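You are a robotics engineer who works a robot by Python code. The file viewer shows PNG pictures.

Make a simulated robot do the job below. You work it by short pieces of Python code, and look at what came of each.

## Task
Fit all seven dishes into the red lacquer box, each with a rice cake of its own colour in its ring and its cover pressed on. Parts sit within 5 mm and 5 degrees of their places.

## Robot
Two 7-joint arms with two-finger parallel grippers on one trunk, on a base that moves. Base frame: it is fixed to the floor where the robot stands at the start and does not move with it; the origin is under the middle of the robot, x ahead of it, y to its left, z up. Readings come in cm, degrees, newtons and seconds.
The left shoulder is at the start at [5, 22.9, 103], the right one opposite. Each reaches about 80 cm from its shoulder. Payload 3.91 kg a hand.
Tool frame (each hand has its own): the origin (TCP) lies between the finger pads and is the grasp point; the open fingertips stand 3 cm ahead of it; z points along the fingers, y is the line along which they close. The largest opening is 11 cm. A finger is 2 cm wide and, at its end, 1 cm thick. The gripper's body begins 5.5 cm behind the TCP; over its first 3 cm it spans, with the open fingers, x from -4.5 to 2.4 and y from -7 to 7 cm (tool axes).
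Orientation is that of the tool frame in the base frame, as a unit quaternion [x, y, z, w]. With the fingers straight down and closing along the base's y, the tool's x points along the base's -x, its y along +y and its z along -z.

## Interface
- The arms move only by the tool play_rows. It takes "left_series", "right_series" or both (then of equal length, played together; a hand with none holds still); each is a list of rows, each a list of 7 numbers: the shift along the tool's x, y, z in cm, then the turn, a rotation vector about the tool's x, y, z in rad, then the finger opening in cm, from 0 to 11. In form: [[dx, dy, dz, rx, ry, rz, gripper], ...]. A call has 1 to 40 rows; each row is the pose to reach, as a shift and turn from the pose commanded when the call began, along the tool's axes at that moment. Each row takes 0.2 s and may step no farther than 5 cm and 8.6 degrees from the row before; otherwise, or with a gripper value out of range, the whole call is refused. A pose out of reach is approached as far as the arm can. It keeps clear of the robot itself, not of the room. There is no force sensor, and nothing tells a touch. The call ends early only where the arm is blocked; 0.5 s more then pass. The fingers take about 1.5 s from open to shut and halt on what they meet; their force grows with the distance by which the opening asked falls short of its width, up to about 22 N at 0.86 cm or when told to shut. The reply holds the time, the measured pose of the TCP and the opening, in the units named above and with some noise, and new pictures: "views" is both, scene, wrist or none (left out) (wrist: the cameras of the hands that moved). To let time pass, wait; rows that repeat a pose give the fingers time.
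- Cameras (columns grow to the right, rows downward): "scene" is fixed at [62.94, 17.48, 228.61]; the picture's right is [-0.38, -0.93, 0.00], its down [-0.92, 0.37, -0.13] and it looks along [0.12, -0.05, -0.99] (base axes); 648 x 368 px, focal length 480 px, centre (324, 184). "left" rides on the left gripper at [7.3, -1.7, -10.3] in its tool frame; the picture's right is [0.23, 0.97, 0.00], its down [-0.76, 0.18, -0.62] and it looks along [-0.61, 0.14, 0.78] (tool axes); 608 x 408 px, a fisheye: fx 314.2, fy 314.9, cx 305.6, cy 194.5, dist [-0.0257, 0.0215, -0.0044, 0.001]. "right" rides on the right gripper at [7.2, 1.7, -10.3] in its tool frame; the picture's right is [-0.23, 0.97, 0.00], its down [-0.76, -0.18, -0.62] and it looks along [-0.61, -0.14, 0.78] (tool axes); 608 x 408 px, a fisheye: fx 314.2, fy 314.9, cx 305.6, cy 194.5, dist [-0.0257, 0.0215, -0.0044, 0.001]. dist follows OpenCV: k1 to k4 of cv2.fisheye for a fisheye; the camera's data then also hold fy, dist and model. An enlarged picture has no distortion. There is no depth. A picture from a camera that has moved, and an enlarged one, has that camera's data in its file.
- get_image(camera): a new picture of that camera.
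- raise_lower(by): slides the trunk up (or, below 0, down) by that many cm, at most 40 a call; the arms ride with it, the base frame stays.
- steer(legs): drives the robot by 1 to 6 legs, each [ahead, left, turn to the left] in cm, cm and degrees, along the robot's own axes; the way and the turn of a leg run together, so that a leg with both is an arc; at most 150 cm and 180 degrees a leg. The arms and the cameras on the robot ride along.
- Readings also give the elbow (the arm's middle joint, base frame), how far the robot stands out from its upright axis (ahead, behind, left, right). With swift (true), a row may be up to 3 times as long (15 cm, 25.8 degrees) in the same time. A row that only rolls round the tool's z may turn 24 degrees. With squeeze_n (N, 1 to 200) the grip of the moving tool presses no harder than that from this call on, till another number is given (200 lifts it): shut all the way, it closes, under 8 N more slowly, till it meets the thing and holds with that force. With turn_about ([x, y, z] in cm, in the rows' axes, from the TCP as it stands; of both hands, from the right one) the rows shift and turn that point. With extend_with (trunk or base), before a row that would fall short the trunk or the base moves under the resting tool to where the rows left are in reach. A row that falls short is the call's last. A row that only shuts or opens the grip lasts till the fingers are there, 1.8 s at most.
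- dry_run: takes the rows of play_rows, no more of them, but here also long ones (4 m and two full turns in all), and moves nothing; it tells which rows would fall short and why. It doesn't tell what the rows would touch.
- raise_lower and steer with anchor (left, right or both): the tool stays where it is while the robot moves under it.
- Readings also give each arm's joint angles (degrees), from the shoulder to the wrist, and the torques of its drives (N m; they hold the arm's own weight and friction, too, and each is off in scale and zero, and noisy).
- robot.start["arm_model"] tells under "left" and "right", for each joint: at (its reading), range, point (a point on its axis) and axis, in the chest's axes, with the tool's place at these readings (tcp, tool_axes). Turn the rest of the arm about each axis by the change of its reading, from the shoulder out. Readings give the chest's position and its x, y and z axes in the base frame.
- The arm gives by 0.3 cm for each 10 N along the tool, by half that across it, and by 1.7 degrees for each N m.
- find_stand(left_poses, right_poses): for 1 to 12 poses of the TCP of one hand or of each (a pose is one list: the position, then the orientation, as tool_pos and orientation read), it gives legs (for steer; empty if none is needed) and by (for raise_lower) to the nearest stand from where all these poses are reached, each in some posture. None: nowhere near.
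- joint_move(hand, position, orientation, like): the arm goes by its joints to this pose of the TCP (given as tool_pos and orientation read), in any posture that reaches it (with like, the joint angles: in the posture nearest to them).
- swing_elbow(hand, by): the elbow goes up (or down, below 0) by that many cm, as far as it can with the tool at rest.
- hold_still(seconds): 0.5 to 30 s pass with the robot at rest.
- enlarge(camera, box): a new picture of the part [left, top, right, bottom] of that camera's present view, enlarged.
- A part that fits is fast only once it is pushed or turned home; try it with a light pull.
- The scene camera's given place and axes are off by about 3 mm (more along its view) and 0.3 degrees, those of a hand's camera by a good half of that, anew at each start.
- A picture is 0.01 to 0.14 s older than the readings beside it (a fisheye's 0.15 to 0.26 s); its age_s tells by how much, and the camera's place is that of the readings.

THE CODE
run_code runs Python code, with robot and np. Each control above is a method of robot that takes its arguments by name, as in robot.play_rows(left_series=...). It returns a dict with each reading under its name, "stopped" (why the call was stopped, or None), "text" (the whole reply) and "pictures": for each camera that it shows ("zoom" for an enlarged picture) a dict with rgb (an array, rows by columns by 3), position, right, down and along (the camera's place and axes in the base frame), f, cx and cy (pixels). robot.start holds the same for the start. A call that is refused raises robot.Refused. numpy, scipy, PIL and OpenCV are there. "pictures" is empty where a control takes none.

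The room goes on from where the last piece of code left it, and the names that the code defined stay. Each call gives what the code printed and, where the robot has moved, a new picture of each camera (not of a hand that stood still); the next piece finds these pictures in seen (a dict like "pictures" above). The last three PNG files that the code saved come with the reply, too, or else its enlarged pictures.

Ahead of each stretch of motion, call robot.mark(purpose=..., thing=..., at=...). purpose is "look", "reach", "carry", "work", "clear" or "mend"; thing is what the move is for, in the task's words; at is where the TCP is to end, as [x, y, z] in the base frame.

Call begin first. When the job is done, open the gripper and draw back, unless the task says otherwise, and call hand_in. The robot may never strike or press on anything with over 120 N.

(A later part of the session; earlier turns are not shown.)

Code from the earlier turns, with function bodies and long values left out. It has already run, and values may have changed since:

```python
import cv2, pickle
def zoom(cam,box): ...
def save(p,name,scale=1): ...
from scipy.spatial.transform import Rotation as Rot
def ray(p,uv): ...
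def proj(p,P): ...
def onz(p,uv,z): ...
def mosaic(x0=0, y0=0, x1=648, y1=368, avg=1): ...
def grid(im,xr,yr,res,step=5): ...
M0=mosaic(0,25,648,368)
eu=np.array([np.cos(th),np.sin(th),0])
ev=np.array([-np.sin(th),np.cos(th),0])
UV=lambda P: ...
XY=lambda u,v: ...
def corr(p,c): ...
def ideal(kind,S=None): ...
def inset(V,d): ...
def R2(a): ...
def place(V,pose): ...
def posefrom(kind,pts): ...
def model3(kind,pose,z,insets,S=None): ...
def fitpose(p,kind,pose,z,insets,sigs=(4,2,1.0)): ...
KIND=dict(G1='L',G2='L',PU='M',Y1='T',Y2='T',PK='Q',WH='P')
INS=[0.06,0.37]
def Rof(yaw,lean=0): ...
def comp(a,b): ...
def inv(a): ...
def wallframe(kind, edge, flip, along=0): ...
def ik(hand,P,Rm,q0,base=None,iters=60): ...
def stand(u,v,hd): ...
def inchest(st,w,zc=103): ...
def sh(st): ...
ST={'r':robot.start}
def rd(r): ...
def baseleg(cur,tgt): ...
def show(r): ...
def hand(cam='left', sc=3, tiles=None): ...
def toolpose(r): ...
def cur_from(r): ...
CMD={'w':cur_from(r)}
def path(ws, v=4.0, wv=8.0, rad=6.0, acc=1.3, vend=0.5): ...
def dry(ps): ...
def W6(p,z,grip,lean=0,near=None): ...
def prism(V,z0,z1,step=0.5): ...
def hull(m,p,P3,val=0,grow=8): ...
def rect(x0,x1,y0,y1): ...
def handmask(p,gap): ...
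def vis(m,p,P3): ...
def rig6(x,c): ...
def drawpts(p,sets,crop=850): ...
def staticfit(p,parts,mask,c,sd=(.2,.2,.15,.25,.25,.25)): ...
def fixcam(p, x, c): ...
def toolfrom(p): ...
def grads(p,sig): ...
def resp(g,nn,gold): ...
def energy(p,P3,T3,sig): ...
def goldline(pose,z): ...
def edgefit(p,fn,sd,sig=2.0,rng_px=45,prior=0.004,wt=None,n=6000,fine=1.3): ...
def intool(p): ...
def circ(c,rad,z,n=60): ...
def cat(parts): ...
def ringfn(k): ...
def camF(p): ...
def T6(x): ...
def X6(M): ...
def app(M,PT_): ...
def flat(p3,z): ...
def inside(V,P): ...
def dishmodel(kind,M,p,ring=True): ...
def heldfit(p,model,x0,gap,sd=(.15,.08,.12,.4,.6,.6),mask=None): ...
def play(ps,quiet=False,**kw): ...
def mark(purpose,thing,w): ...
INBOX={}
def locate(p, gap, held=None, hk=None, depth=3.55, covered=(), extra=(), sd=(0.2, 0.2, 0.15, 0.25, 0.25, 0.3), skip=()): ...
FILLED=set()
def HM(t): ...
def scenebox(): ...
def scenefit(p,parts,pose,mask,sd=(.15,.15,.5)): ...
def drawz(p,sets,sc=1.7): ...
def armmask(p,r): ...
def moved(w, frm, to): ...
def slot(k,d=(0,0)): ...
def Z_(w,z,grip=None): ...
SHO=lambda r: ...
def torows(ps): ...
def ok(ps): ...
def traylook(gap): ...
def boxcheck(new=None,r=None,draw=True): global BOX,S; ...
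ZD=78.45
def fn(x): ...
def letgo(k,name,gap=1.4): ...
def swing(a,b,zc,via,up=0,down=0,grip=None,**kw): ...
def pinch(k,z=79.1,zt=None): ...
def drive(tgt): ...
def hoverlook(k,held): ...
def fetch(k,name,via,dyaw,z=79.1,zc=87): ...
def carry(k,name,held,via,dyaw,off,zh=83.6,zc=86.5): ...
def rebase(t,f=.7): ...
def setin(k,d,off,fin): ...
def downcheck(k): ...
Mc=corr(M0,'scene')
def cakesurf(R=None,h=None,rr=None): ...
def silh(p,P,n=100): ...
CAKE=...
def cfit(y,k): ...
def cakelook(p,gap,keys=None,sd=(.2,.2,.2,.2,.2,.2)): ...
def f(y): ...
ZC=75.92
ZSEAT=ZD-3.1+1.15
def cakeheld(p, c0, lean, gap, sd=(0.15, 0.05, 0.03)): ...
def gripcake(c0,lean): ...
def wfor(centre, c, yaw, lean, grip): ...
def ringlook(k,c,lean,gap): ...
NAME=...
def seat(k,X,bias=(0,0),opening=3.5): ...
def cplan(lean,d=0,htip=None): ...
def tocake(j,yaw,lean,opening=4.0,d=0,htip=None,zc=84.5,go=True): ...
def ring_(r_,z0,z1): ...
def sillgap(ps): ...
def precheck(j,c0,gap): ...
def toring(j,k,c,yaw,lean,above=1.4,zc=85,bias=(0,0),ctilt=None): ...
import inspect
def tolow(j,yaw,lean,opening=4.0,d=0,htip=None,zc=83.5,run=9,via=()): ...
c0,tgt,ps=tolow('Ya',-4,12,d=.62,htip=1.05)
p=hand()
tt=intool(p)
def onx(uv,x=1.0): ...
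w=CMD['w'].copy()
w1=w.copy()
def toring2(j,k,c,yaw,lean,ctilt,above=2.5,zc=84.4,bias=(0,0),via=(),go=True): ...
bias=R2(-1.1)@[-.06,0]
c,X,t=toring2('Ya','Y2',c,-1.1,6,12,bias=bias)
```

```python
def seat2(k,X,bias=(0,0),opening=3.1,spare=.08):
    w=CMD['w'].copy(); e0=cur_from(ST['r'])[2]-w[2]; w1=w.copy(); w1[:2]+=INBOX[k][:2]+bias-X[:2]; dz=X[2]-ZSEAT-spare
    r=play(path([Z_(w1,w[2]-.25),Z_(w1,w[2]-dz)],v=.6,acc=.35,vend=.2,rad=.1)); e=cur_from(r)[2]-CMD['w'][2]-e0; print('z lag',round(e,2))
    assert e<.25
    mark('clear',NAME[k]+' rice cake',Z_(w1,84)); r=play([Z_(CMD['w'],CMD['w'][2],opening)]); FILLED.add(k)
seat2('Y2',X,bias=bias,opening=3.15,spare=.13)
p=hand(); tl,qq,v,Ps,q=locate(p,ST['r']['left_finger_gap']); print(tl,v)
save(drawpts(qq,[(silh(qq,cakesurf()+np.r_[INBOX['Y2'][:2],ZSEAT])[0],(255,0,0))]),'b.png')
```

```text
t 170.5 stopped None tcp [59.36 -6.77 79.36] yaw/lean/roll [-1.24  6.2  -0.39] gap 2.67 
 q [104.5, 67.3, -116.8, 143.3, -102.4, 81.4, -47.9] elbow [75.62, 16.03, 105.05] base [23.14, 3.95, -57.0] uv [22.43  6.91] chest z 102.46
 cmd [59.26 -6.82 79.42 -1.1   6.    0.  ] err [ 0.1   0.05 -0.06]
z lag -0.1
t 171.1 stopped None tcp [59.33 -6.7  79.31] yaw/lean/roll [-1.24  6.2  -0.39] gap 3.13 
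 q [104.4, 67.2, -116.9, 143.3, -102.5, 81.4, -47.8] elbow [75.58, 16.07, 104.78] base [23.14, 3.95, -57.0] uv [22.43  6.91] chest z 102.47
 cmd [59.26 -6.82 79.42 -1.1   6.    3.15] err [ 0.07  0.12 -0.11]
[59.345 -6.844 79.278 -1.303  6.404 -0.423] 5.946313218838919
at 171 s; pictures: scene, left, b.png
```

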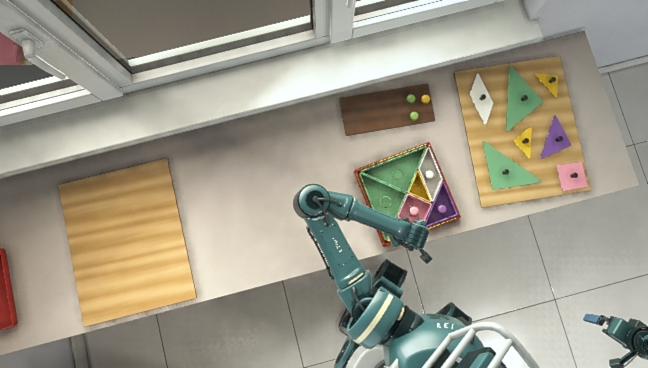

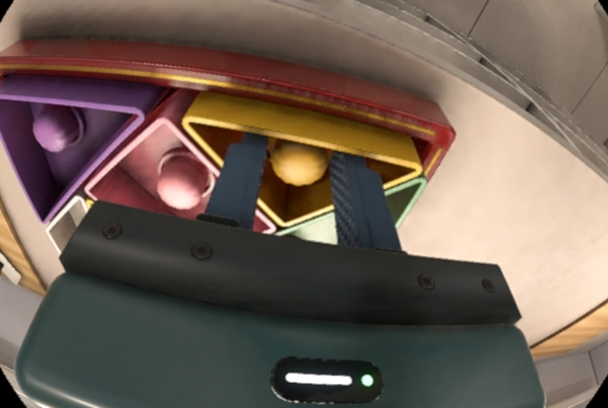

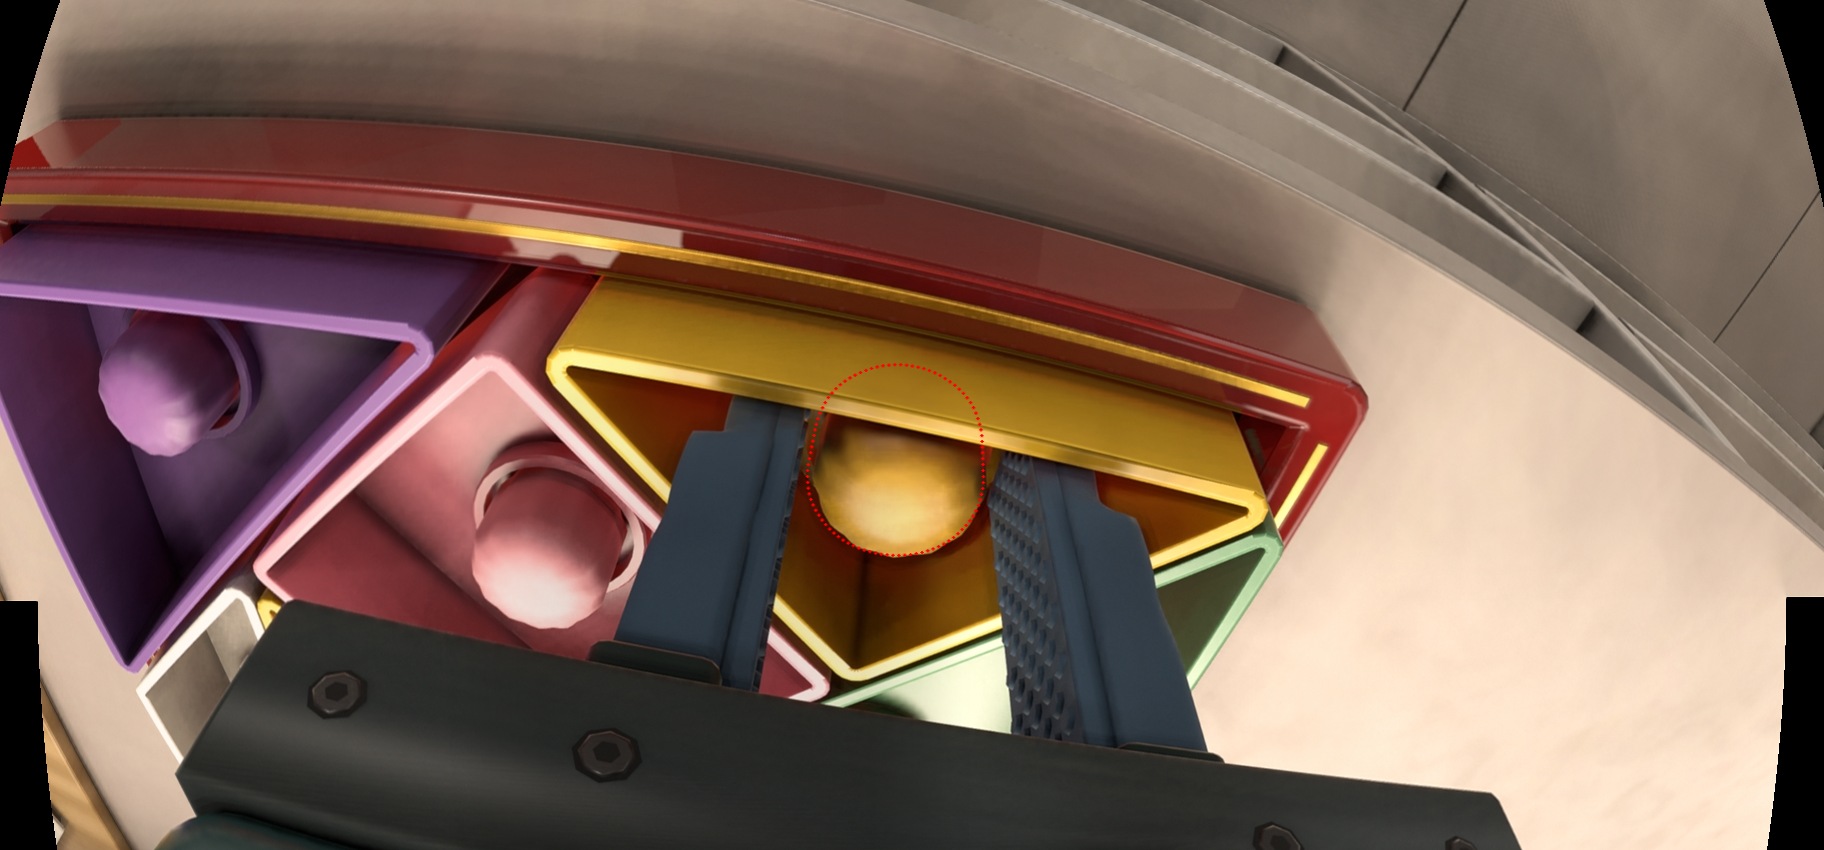

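```python
r=ST['r']; b=np.array(r['robot x, y, heading']); print({k:v for k,v in r.items() if 'right' in k or 'stands' in k or 'robot' in k})
tg=stand(22.2,-55,-35)
for k in ('right_tool_pos','right_elbow','left_tool_pos','left_elbow'):
    P=np.array(r[k]); n=comp(comp(tg,inv(b)),np.r_[P[:2],0]); print(k,'uv now',UV(P).round(1),'then',UV(n).round(1),'z',P[2])
pr=robot.get_image(camera='right')['pictures']['right']; save(pr,'a.png',2)
ps_=robot.get_image(camera='scene')['pictures']['scene']
print([UV(onz(ps_,[uv],0)[0]).round(0) for uv in [(647,0),(647,60),(647,184),(647,367),(500,367)]])
print([UV(onz(ps_,[uv],74)[0]).round(0) for uv in [(584,32),(638,186)]])
save(zoom('scene',[430,0,648,368]),'b.png',1.5)
print(pr['position'],pr['along'])
```

```text
{'right_tool_pos': [15.34, -43.29, 100.04], 'right_orientation': [0.477, 0.879, -0.001, 0.0], 'right_finger_gap': 10.99, 'right_joint angles': [-10.4, 124.0, 25.4, 115.3, 125.3, -86.2, 34.9], 'right_joint torques': [6.35, 7.03, 3.03, -3.66, 0.16, 0.1, 0.03], 'right_elbow': [-11.56, -30.89, 120.04], 'robot x, y, heading': [23.14, 3.95, -57.0], 'stands out': [40.3, 29.5, 57.0, 55.6]}
right_tool_pos uv now [ 20.8 -40.9] then [  32.7 -101.7] z 100.04
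right_elbow uv now [ -7.5 -32.1] then [   3.1 -100.3] z 120.04
left_tool_pos uv now [59.7  1. ] then [ 59.7 -51.3] z 79.31
left_elbow uv now [72.9 25.7] then [ 66.3 -24.1] z 104.78
[array([ 138., -164.]), array([ 108., -153.]), array([  49., -132.]), array([ -30., -104.]), array([-13., -38.])]
[array([107., -78.]), array([ 53., -78.])]
[ 12.81 -36.19 110.47] [ 0.212 -0.586 -0.782]
at 171 s; pictures: a.png, b.png
```

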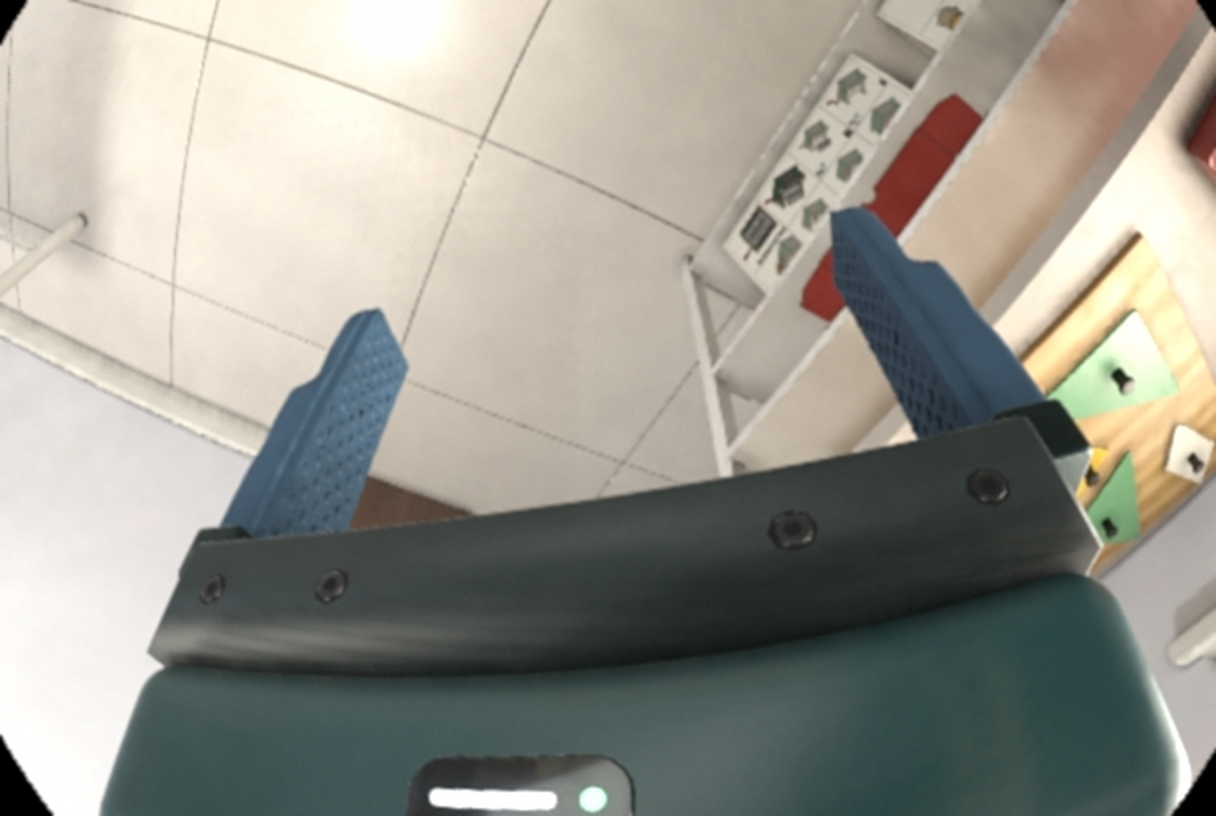

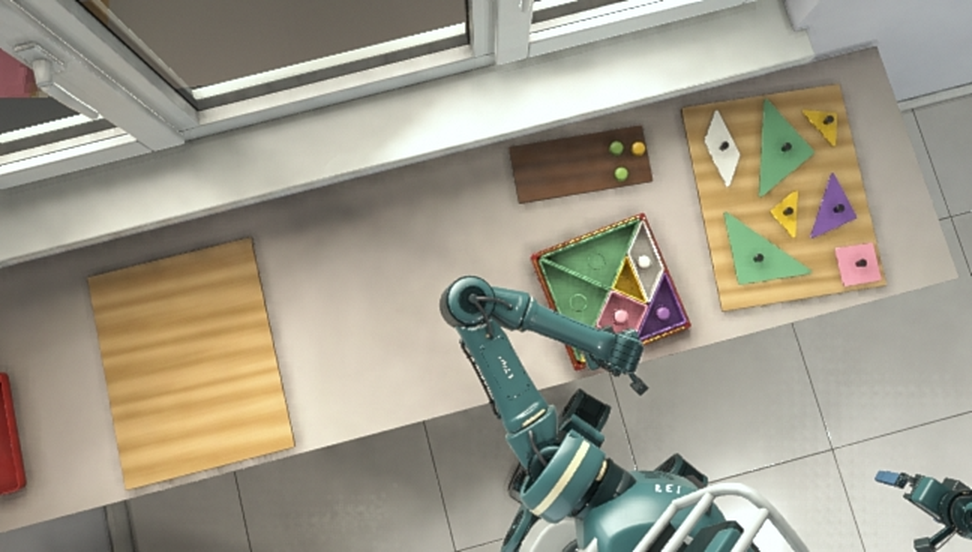

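```python
prc=corr(pr,'right')
for nm_,uv,z in [('foot',(41,110),0),('edge0',(0,152),72),('edge1',(66,183),72),('edge2',(130,214),72),('brown0',(184,238),0),('brown1',(235,256),0),('cleg',(344,129),0)]:
    print(nm_,UV(onz(prc,[uv],z)[0]).round(0), UV(onz(prc,[uv],z+15)[0]).round(0))
def orthoUV(p,z,ur,vr,res):
    us=np.arange(ur[1]-res/2,ur[0],-res); vs=np.arange(vr[1]-res/2,vr[0],-res); Vg,Ug=np.meshgrid(vs,us)
    P=Ug.ravel()[:,None]*eu+Vg.ravel()[:,None]*ev+np.array([0,0,z]); uv=proj(p,P)-.5
    return cv2.remap(p['rgb'],uv[:,0].reshape(Ug.shape).astype(np.float32),uv[:,1].reshape(Ug.shape).astype(np.float32),cv2.INTER_LINEAR)
ur,vr=(-100,120),(-250,20)
for z,n in ((0,'a.png'),(73,'b.png')):
    im=grid(orthoUV(prc,z,ur,vr,.25),ur,vr,.25,20); c_=(int((vr[1]+55)/.25),int((ur[1]-22.2)/.25)); cv2.circle(im,c_,int(29.5/.25),(255,0,0),2)
    for u,v in ((32.7,-101.7),(3.1,-100.3)): cv2.circle(im,(int((vr[1]-v)/.25),int((ur[1]-u)/.25)),28,(255,0,255),2)
    save(im,n)
```

```text
foot [ -80. -125.] [ -67. -113.]
edge0 [-30. -81.] [-12. -62.]
edge1 [-11. -80.] [  0. -62.]
edge2 [  4. -81.] [  9. -62.]
brown0 [  13. -170.] [  14. -151.]
brown1 [  43. -169.] [  40. -151.]
cleg [ 56. -76.] [ 51. -71.]
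at 171 s; pictures: a.png, b.png
```

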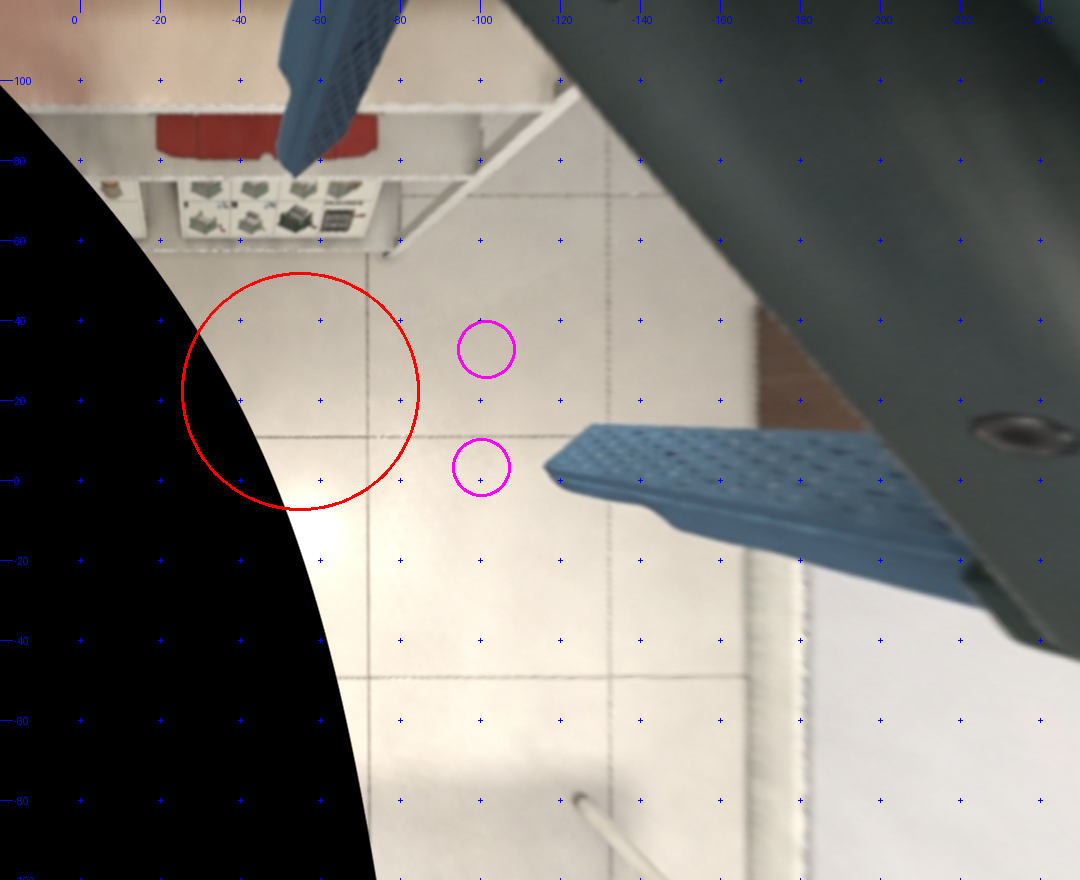

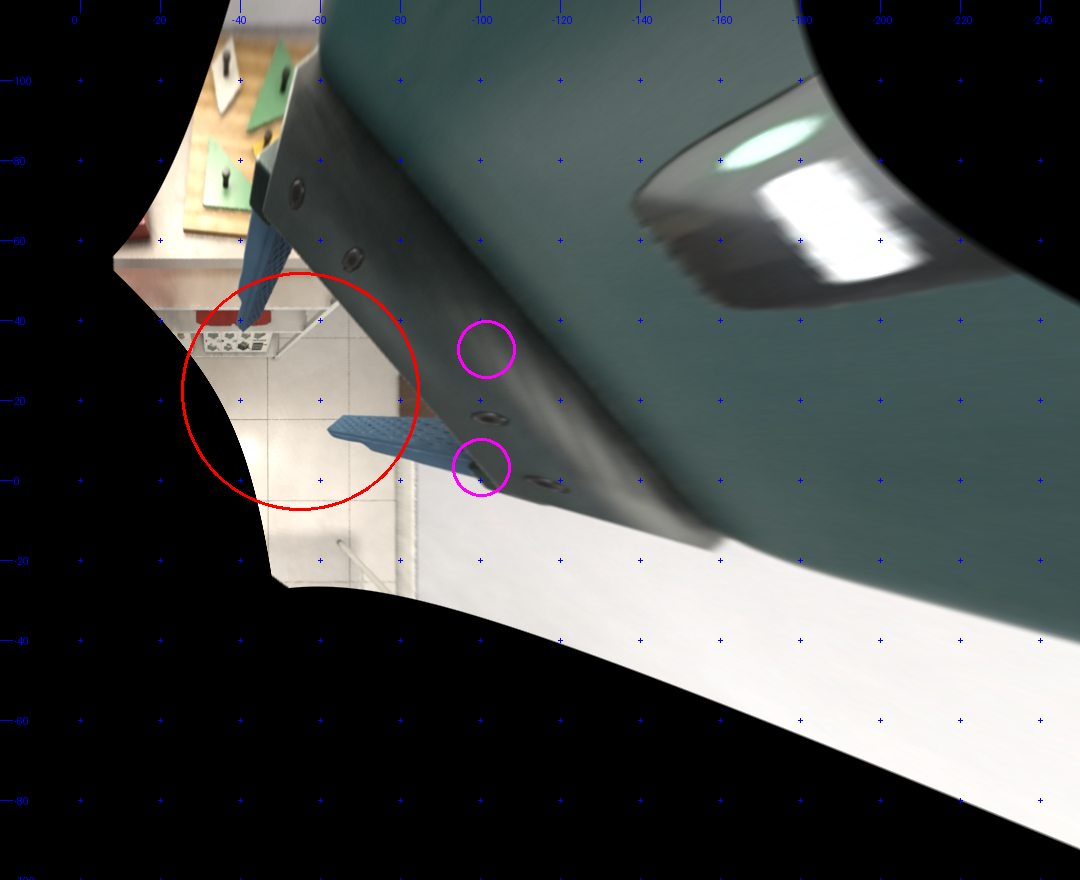

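```python
am=robot.start['arm_model']['left']; print(am); print({k:v for k,v in ST['r'].items() if 'chest' in k})
```

```text
{'at': [104.87, 15.3, -81.49, 78.51, -78.04, 104.78, -114.09], 'range': [[-66.0, 170.0], [-23.0, 147.0], [-147.0, 147.0], [2.0, 144.0], [-164.0, 164.0], [-115.0, 115.0], [-172.0, 172.0]], 'point': [[5.0, 16.46, 0.0], [5.0, 22.9, 0.0], [13.67, 25.35, 2.3], [34.33, 29.17, 8.1], [39.87, 21.6, 10.95], [47.94, 3.61, 16.15], [47.94, 3.61, 10.65]], 'axis': [[0.0, -1.0, 0.0], [-0.2567, 0.0, 0.9665], [-0.9322, -0.2639, -0.2476], [0.2916, -0.1428, -0.9458], [-0.3957, 0.8822, -0.2552], [0.9124, 0.4094, 0.0004], [-0.0004, -0.0001, 1.0]], 'slides': [False, False, False, False, False, False, False], 'tcp': [47.95, 3.61, -2.85], 'tool_axes': [[-1.0, -0.0013, -0.0004], [-0.0013, 1.0, 0.0001], [0.0004, 0.0001, -1.0]]}
{'chest position': [22.99, 4.13, 102.47], 'chest axes': [[0.5443, -0.8389, 0.0], [0.8389, 0.5443, 0.0], [0.0, 0.0, 1.0]]}
at 171 s; pictures: none, as the robot has not moved
```

```python
from scipy.optimize import least_squares
AT=np.array(am['at']); RG=np.array(am['range']); AP=np.array(am['point']); AA=np.array(am['axis']); AA/=np.linalg.norm(AA,axis=1)[:,None]
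def fk(q):
    Rm=np.eye(3); t=np.zeros(3); E=None
    for i in range(7):
        Ri=Rot.from_rotvec(AA[i]*np.radians(q[i]-AT[i])).as_matrix(); t=t+Rm@(AP[i]-Ri@AP[i]); Rm=Rm@Ri
        if i==3: E=Rm@AP[3]+t
    return Rm@np.array(am['tcp'])+t,Rm@np.array(am['tool_axes']).T,E
def ik(w,base,q0,cz=103,ez=3):
    Rb=Rot.from_euler('z',base[2],degrees=True); P=Rb.inv().apply(np.array(w[:3])-np.r_[base[:2],cz]); Rt=(Rb.inv()*Rof(w[3],w[4]))
    def f(q):
        p,Rm,E=fk(q); lim=np.clip(6-np.minimum(q-RG[:,0],RG[:,1]-q),0,None)
        return np.r_[(p-P)*10,(Rt.inv()*Rot.from_matrix(Rm)).as_rotvec()*500,(E[2]-ez)*.02,lim*.05]
    s=least_squares(f,np.clip(q0,RG[:,0]+.1,RG[:,1]-.1),bounds=(RG[:,0],RG[:,1])); p,Rm,E=fk(s.x)
    return s.x,np.linalg.norm(s.fun[:6])/10,np.minimum(s.x-RG[:,0],RG[:,1]-s.x).min(),E[2]
qn=np.array(ST['r']['left_joint angles']); print(ik(CMD['w'],np.array(ST['r']['robot x, y, heading']),qn,102.5))
def tst(name,w,base):
    best=None
    for d7 in (-150,0,150):
        q0=np.array([95,100,-100,90,-90,90,d7]); o=ik(w,base,q0)
        if best is None or (o[1]<.05,o[2])>(best[1]<.05,best[2]): best=o
    print('%-12s'%name,np.round(best[0]),'err %.2f margin %.0f elbow %.0f'%best[1:])
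KN={'WH':(94.7,-36.6),'Gf':(91,-49.7),'Yf':(93.8,-59.6),'PK':(62,-57),'PU':(75,-56),'Gn':(69.3,-36.6),'Yn':(77.4,-45.3)}
for base in (stand(22.2,-55,-35),stand(22.2,-52,-38)):
    print('base',base)
    tst('Ga',wfor(np.r_[CAKE['Ga'],ZC-.2],cplan(25),15,25,4),base); tst('Gb',wfor(np.r_[CAKE['Gb'],ZC-.2],cplan(15),15,15,4),base)
    for ln in (12,15,18): tst('Yb%d'%ln,wfor(np.r_[CAKE['Yb'],ZC-.2],cplan(ln,.6,1.05),11,ln,4),base)
    tst('Y1cake',np.r_[INBOX['Y1'][:2],79.4,89,8,0],base)
    for k in INBOX: tst(k,np.r_[INBOX[k][:2],82,45,0,0],base)
    for k in KN: tst('c'+k,np.r_[XY(*KN[k]),78.4,-30,0,0],base)
```

```text
(array([ 106.207,   66.366, -118.708,  143.41 , -101.791,   80.706,  -46.942]), np.float64(0.0002919526064442795), np.float64(0.5901095230179862), np.float64(3.0000183949788135))
base [ 14.901 -57.409 -42.43 ]
Ga           [ 112.   77. -141.   49.  -79.   49. -150.] err 0.00 margin 6 elbow 2
Gb           [ 124.   86. -141.   57.  -86.   63. -152.] err 0.00 margin 6 elbow 1
Yb12         [ 108.   70. -141.   43.  -64.   61. -160.] err 0.00 margin 6 elbow 2
Yb15         [ 112.   74. -141.   49.  -71.   58. -155.] err 0.00 margin 6 elbow 2
Yb18         [ 115.   76. -141.   54.  -78.   56. -150.] err 0.00 margin 6 elbow 2
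Y1cake       [ 78. 123. -95.  97. -93.  77. -74.] err 0.00 margin 24 elbow 3
G2           [  78.  123.  -93.   71.  -79.   80. -146.] err 0.00 margin 24 elbow 3
Y2           [-60. 128. -92.  92.  72.  68. 126.] err 0.00 margin 6 elbow 9
G1           [  73.  112.  -87.   69.  -79.   80. -136.] err 0.00 margin 35 elbow 3
WH           [  77.  118.  -88.   95.  -85.   80. -116.] err 0.00 margin 29 elbow 3
Y1           [  79.  125.  -91.   93.  -84.   80. -125.] err 0.00 margin 22 elbow 3
PK           [  82.  136.  -93.   99.  -85.   80. -131.] err 0.00 margin 11 elbow 3
PU           [  82.  139.  -93.  118.  -88.   80. -114.] err 0.00 margin 8 elbow 3
cWH          [  83.   67.  -90.   62.  -90.   83. -172.] err 1.46 margin 0 elbow -2
cGf          [ 102.   53. -122.   68.  -74.   72. -158.] err 0.00 margin 14 elbow 3
cYf          [  99.   30. -135.   42.  -53.   71. -165.] err 0.00 margin 7 elbow 3
cPK          [ 102.   57. -116.  130.  -95.   74.  -95.] err 0.00 margin 14 elbow 3
cPU          [ 103.   59. -117.  106.  -88.   73. -122.] err 0.00 margin 30 elbow 3
cGn          [  56.  102.  -72.  128.  -94.   74. -140.] err 0.00 margin 16 elbow 3
cYn          [ 117.   75. -131.  109.  -89.   73. -137.] err 0.00 margin 16 elbow 3
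base [ 15.289 -54.434 -45.43 ]
Ga           [ 118.   83. -141.   56.  -90.   52. -143.] err 0.00 margin 6 elbow 1
Gb           [  -2.   97.  -23.   64.  -80.   58. -146.] err 0.00 margin 26 elbow 3
Yb12         [ 114.   76. -141.   51.  -73.   62. -153.] err 0.00 margin 6 elbow 2
Yb15         [ 117.   79. -141.   56.  -80.   60. -148.] err 0.00 margin 6 elbow 2
Yb18         [ 120.   82. -141.   61.  -86.   59. -144.] err 0.00 margin 6 elbow 2
Y1cake       [ 79. 127. -96. 102. -94.  77. -70.] err 0.00 margin 20 elbow 3
G2           [  80.  129.  -94.   78.  -81.   80. -142.] err 0.00 margin 18 elbow 3
Y2           [-60. 128. -93.  98.  74.  68. 123.] err 0.00 margin 6 elbow 9
G1           [  76.  117.  -90.   76.  -81.   80. -131.] err 0.00 margin 30 elbow 3
WH           [  78.  122.  -89.  100.  -85.   80. -112.] err 0.00 margin 25 elbow 3
Y1           [  80.  129.  -92.   99.  -85.   80. -121.] err 0.00 margin 18 elbow 3
PK           [  82.  141.  -94.  104.  -86.   80. -127.] err 0.00 margin 6 elbow 3
PU           [  80.  143.  -93.  122.  -88.   78. -110.] err 0.00 margin 4 elbow 4
cWH          [ 107.   54. -147.   45.  -49.   70.  172.] err 3.21 margin 0 elbow 4
cGf          [ 102.   55. -122.   69.  -75.   72. -155.] err 0.00 margin 17 elbow 3
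cYf          [  99.   31. -135.   42.  -53.   71. -163.] err 0.00 margin 9 elbow 3
cPK          [ 102.   55. -115.  129.  -95.   74.  -92.] err 0.00 margin 15 elbow 3
cPU          [ 103.   59. -116.  106.  -88.   73. -119.] err 0.00 margin 31 elbow 3
cGn          [  56.  102.  -72.  130.  -95.   74. -135.] err 0.00 margin 14 elbow 3
cYn          [ 117.   76. -132.  110.  -89.   73. -133.] err 0.00 margin 15 elbow 3
at 171 s; pictures: none, as the robot has not moved
```

```python
w=CMD['w'].copy(); back=-np.r_[R2(w[3])@[1,0],0,0,0,0]
a=Z_(w,w[2]+2.6)+back*.2; b_=Z_(a,88,3.6)
mark('clear','yellow rice cake',b_); r=play(path([a,b_],v=2.2,acc=.5,rad=.5))
p=hand(); tl,qq,v,Ps,q=locate(p,r['left_finger_gap']); print(tl,v)
save(drawpts(q,[(Ps,(0,0,255))]),'b.png')
```

```text
t 173.0 stopped None tcp [59.21 -6.78 87.88] yaw/lean/roll [-1.35  6.2  -0.5 ] gap 3.54 
 q [115.3, 68.6, -105.3, 143.6, -83.1, 91.2, -50.7] elbow [75.39, 17.65, 107.65] base [23.14, 3.95, -57.0] uv [22.43  6.91] chest z 102.47
 cmd [59.06 -6.81 88.   -1.1   6.    3.6 ] err [ 0.15  0.03 -0.12]
[59.112 -6.707 87.642 -1.21   6.387 -0.559] 6.448372463365463
at 173 s; pictures: scene, left, b.png
```

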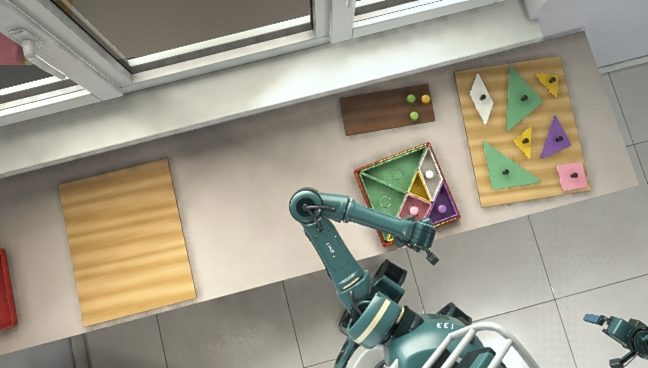

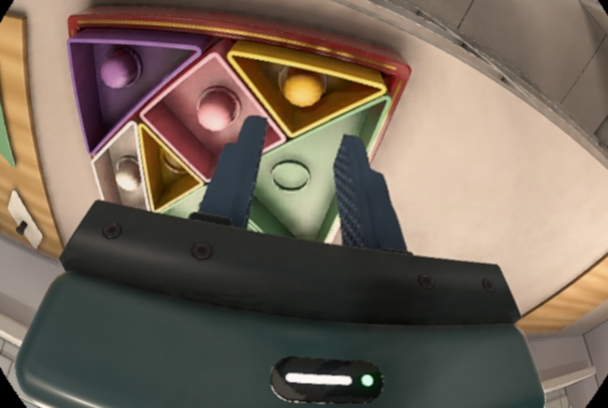

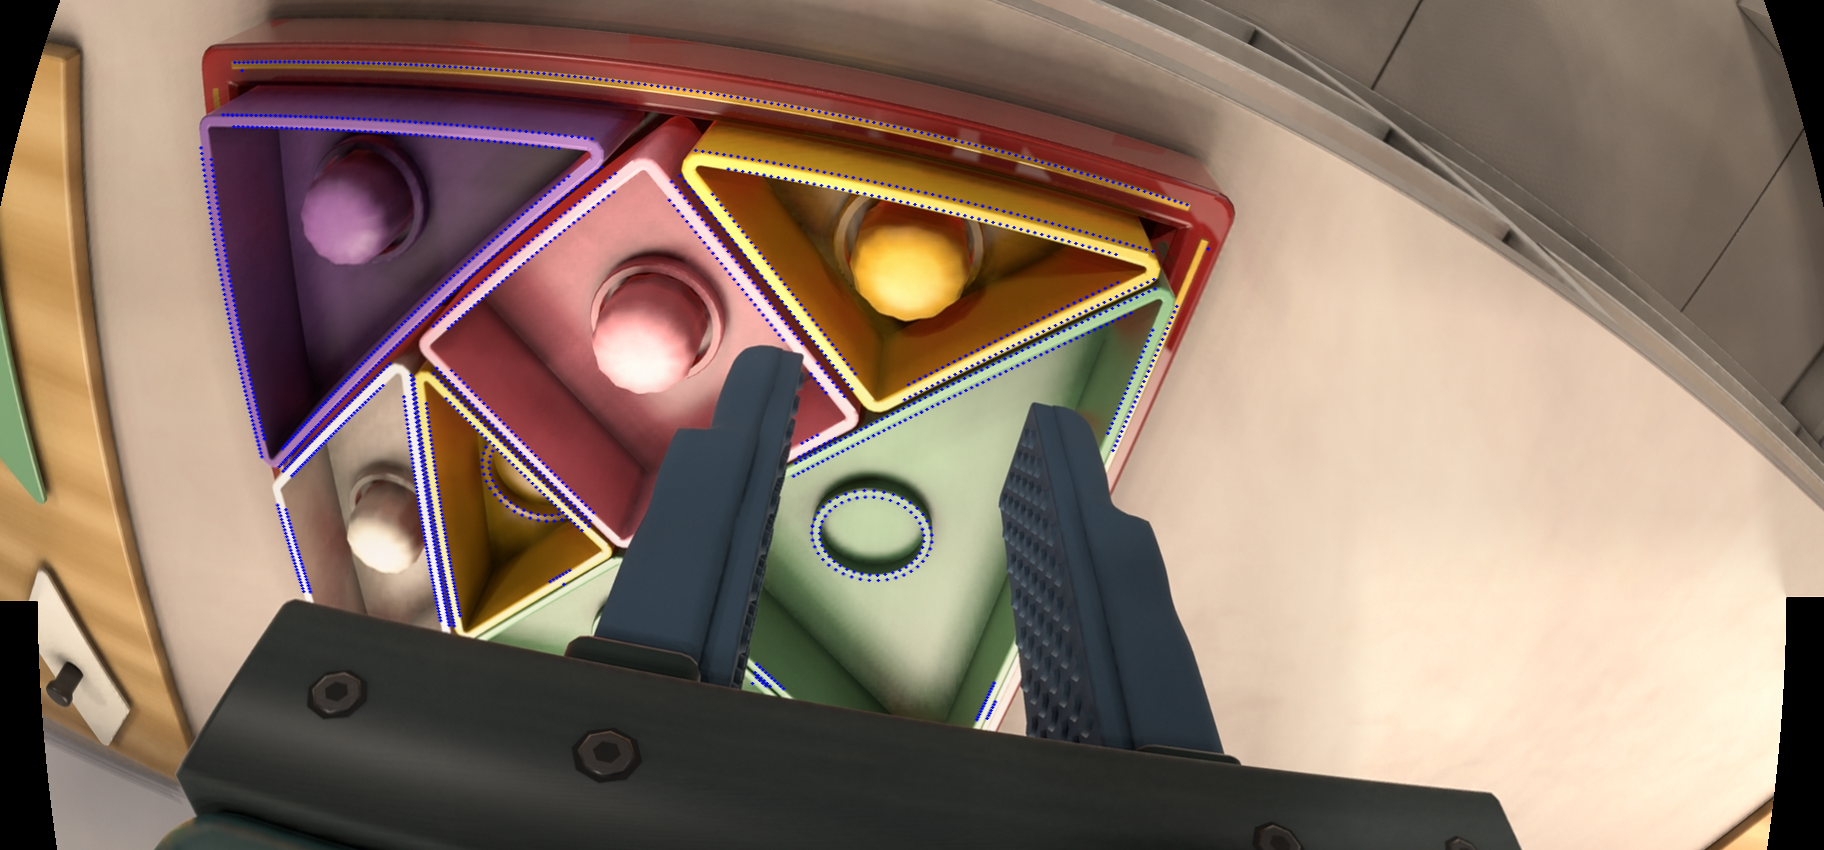

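```python
mt=mosaic(445,45,605,215,avg=2) if 'avg' in inspect.signature(mosaic).parameters else mosaic(445,45,605,215)
q=dict(mt); q['rgb']=np.ascontiguousarray(mt['rgb'][260:1320,2660:3660]); q['cx']-=2660; q['cy']-=260; q['_g']={}
STRAY=corr(q,'scene')
raw={'WH':('P',[(96,-50.7),(90.6,-45.4),(79.6,-46),(85,-51.4)]),'Gf':('L',[(79.3,-66.7),(94.6,-61.9),(74.8,-51.4)]),'Gn':('L',[(59.2,-39.2),(55.5,-54.9),(74.7,-43)]),
 'Yn':('T',[(71.1,-52.2),(63.9,-54.6),(73.1,-59.5)]),'PU':('M',[(62.8,-69),(73.8,-68.3),(62.6,-57.8)]),'PK':('Q',[(58.4,-61.7),(50.4,-59.8),(48.6,-67.8),(56.6,-69.6)]),'Yf':('T',[(85,-75),(89,-68.4),(79,-71.4)])}
COV={};CKIND={}; sets=[]; ZCV=75.45
for k,(kind,pts) in raw.items():
    P=onz(Mc,proj(M0,np.c_[np.array(pts),np.full(len(pts),76)]),ZCV)[:,:2]
    area=np.cross(P[1]-P[0],P[2]-P[1]); assert area>0,k
    best=None
    for s_ in range(len(P) if kind in 'PQ' else 1):
        ps_=posefrom(kind,np.roll(P,s_,0)); e=np.abs(place(inset(ideal(kind),.15),ps_)-np.roll(P,s_,0)).max()
        if best is None or e<best[0]: best=(e,ps_)
    pose=fitpose(STRAY,kind,best[1],ZCV,[.06],sigs=(6,3,1.5))
    COV[k]=pose; CKIND[k]=kind; en=[round(float(energy(STRAY,*model3(kind,pose,ZCV,[d]),1.2).mean()),2) for d in (-.05,0,.06,.12,.2,.3)]
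    print(k,round(best[0],2),best[1].round(1),pose.round(2),UV(pose).round(1),en)
    sets+= [(model3(kind,pose,ZCV,[.06])[0][::2],(255,0,0)),(circ(pose[:2],.9,ZCV+2.2,16)[0],(0,255,255))]
save(drawz(STRAY,sets,1.4),'a.png')
```

```text
WH 0.49 [ 89.3 -48.8  92.2] [ 89.31 -48.84  91.78] [ 94.9 -36.9] [4.36, 6.33, 7.47, 6.75, 4.12, 1.49]
Gf 0.32 [  83.9  -61.3 -118.1] [  83.97  -61.28 -118.16] [ 91.2 -49.9] [3.04, 4.06, 4.93, 4.84, 3.37, 1.51]
Gn 0.33 [ 64.  -45.2 121.5] [ 64.08 -45.33 121.83] [ 69.4 -36.7] [3.03, 3.95, 4.84, 4.85, 3.49, 1.57]
Yn 0.37 [ 70.9 -55.4  61.8] [ 70.9  -55.51  61.87] [ 77.5 -45.9] [3.16, 4.29, 5.47, 5.26, 3.48, 1.69]
PU 0.35 [  67.3  -65.9 -133. ] [  67.34  -65.9  -133.1 ] [ 75.3 -56.6] [3.55, 4.42, 5.1, 4.89, 3.06, 1.8]
PK 0.05 [ 54.8 -65.1  77. ] [ 54.8  -65.06  76.87] [ 62.8 -57.4] [3.76, 5.38, 6.29, 5.7, 3.44, 1.31]
Yf 0.57 [ 85.9 -72.6 -74.9] [ 86.01 -72.45 -73.13] [ 94.7 -60.7] [3.35, 4.34, 5.16, 4.88, 3.34, 1.73]
at 173 s; pictures: a.png
```

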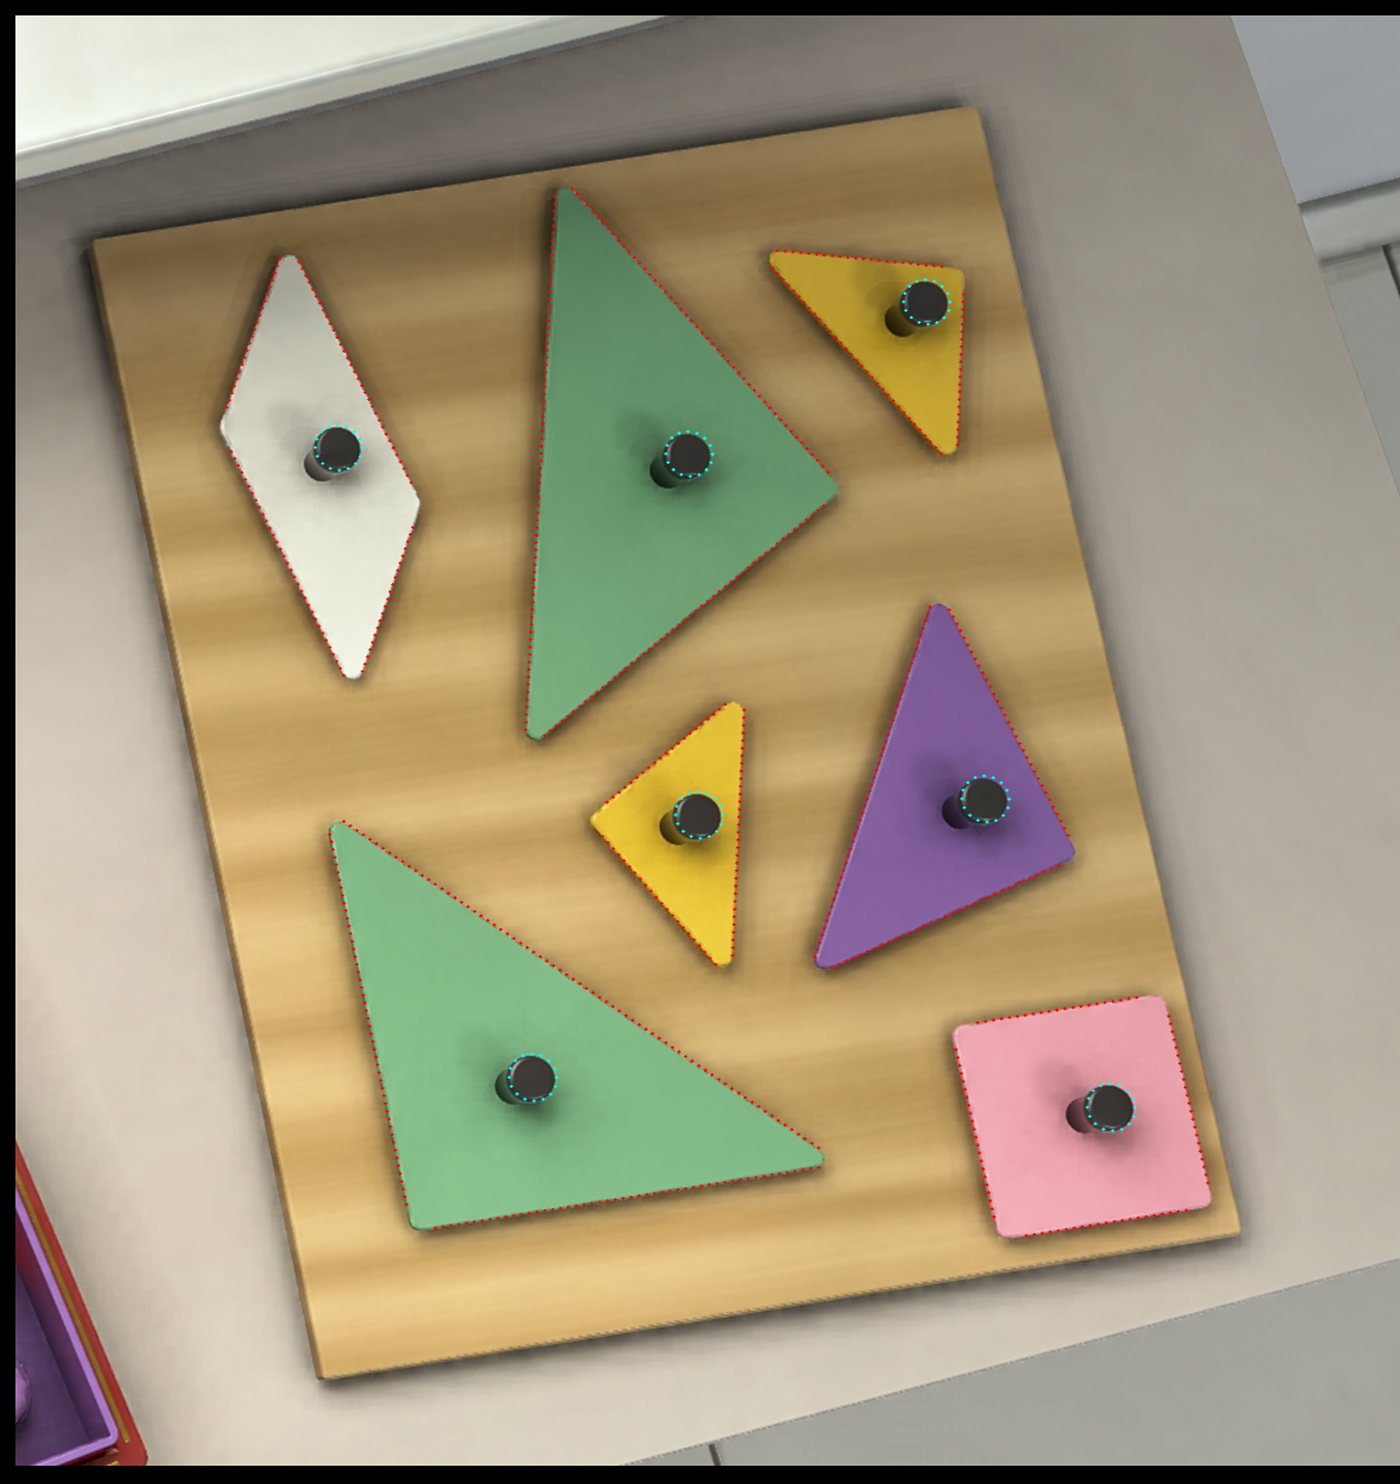

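```python
def tst2(name,w,base,q0=None):
    best=None
    for d7 in (-140,-60):
        o=ik(w,base,np.array([90,80,-95,80,-85,80,d7]))
        if best is None or (o[1]<.05,o[2])>(best[1]<.05,best[2]): best=o
    print('  %-8s'%name,np.round(best[0]),'err %.2f margin %.0f elbow %.0f'%best[1:])
for base in (stand(22.2,-55,-35),stand(22.2,-55,-38),stand(22.2,-56.5,-38)):
    print('base',base)
    for ln in (12,15): tst2('Yb%d'%ln,wfor(np.r_[CAKE['Yb'],ZC-.2],cplan(ln,.6,1.05),18,ln,4),base)
    tst2('Yf',np.r_[COV['Yf'][:2],78.5,17,0,0],base); tst2('Y2',np.r_[INBOX['Y2'][:2],82,89,0,0],base); tst2('PU',np.r_[INBOX['PU'][:2],82,45,0,0],base); tst2('PK',np.r_[INBOX['PK'][:2],82,45,0,0],base)
    tst2('WH',np.r_[COV['WH'][:2],78.5,10,0,0],base)
```

```text
base [ 14.901 -57.409 -42.43 ]
  Yb12     [ 108.   70. -141.   43.  -65.   62. -152.] err 0.00 margin 6 elbow 2
  Yb15     [ 111.   73. -141.   49.  -73.   59. -147.] err 0.00 margin 6 elbow 2
  Yf       [  98.   24. -141.   34.  -44.   72. -122.] err 0.00 margin 6 elbow 2
  Y2       [ 80. 142. -95.  92. -83.  79. -99.] err 0.00 margin 5 elbow 4
  PU       [  82.  139.  -93.  118.  -88.   80. -114.] err 0.00 margin 8 elbow 3
  PK       [  82.  136.  -93.   99.  -85.   80. -131.] err 0.00 margin 11 elbow 3
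  WH       [ 105.   61. -131.   56.  -68.   72. -139.] err 0.00 margin 16 elbow 3
base [ 14.901 -57.409 -45.43 ]
  Yb12     [ 112.   76. -141.   45.  -71.   63. -151.] err 0.00 margin 6 elbow 2
  Yb15     [ 116.   79. -141.   51.  -78.   61. -146.] err 0.00 margin 6 elbow 2
  Yf       [  99.   32. -136.   41.  -53.   71. -118.] err 0.00 margin 11 elbow 3
  Y2       [  66.  144. -100.   91.  -69.   66. -105.] err 0.00 margin 3 elbow 9
  PU       [  78.  144.  -93.  117.  -86.   77. -116.] err 0.00 margin 3 elbow 5
  PK       [  82.  141.  -94.   98.  -85.   80. -133.] err 0.00 margin 6 elbow 3
  WH       [ 108.   66. -132.   59.  -70.   72. -138.] err 0.00 margin 15 elbow 3
base [ 14.707 -58.896 -45.43 ]
  Yb12     [ 111.   76. -141.   42.  -68.   63. -154.] err 0.00 margin 6 elbow 2
  Yb15     [ 115.   79. -141.   49.  -76.   61. -149.] err 0.00 margin 6 elbow 2
  Yf       [ 100.   36. -132.   45.  -57.   71. -117.] err 0.00 margin 15 elbow 3
  Y2       [  70.  143. -100.   87.  -72.   70. -106.] err 0.00 margin 4 elbow 8
  PU       [  77.  144.  -93.  115.  -85.   76. -120.] err 0.00 margin 3 elbow 5
  PK       [  82.  140.  -94.   95.  -85.   80. -136.] err 0.00 margin 7 elbow 3
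  WH       [ 109.   68. -134.   59.  -70.   72. -139.] err 0.00 margin 13 elbow 3
at 173 s; pictures: none, as the robot has not moved
```

```python
tg=stand(22.2,-55,-36.5); print(baseleg(np.array(ST['r']['robot x, y, heading']),tg))
robot.mark(purpose='reach',thing='green rice cake',at=[97.8,-27.1,78.6])
r=drive(tg); print(CMD['w'])
```

```text
[42.169273153281544, -45.51063337065468, 13.069999999999993]
leg [ 42.2 -45.5  13.1] {}
t 177.5 stopped None tcp [ 53.3  -59.38  87.88] yaw/lean/roll [12.1   6.17 -0.54] gap 3.54 
 q [115.3, 68.5, -105.3, 143.6, -83.1, 91.3, -50.7] elbow [63.43, -31.87, 107.53] base [16.05, -57.32, -43.7] uv [ 23.33 -54.76] chest z 102.45
 predicted [ 53.483 -59.532  12.2  ] read [ 53.3   -59.38   12.101]
[ 53.355 -59.426  88.     12.151   6.      3.6  ]
at 178 s; pictures: scene, right, left
```

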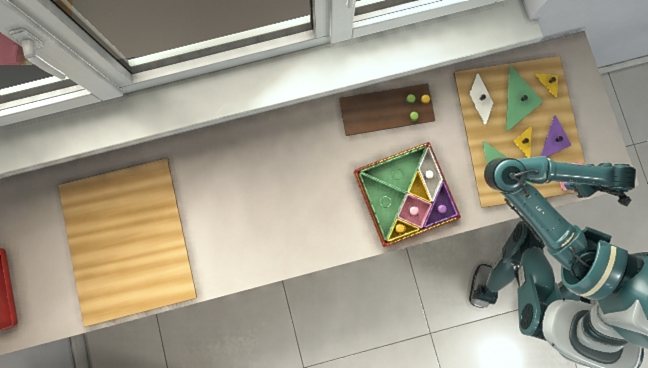

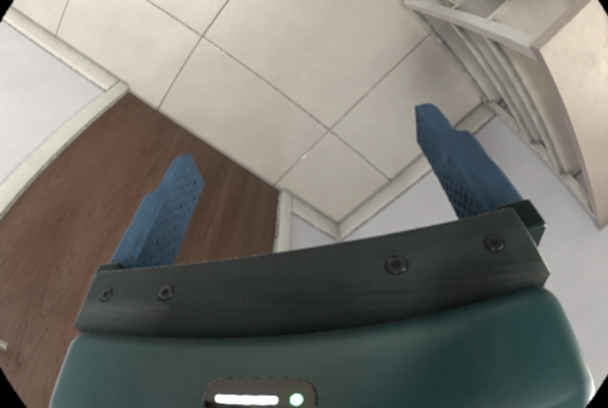

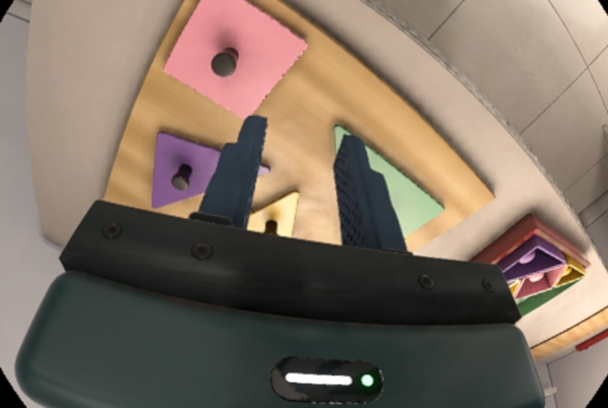

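```python
p=hand(); PC0=p; q=corr(p,'left'); gap=ST['r']['left_finger_gap']; m=handmask(p,gap)
parts=[model3(CKIND[k],COV[k],ZCV,[.06]) for k in COV]+[model3(KIND[k],INBOX[k],ZD,INS) for k in INBOX]
cc=np.r_[CMD['w'][:2],ZCV]; x,v,bg,Pf=staticfit(q,parts,m,cc,sd=(.3,.3,.25,.2,.2,.3)); print(x,v,bg); qq=fixcam(q,x,cc); print(toolfrom(qq))
save(drawpts(q,[(Pf,(255,0,0))]),'a.png')
z1=zoom('left',[195,35,255,95]); save(z1,'b.png',1.5); z2=zoom('left',[150,145,210,205]); save(z2,'c.png',1.5)
```

```text
[-0.083  0.108  0.059 -0.181 -0.086 -0.066] 6.087856610695026 3.269333651021682
[ 53.344 -59.449  87.856  12.148   6.097  -0.359]
at 178 s; pictures: a.png, b.png, c.png
```

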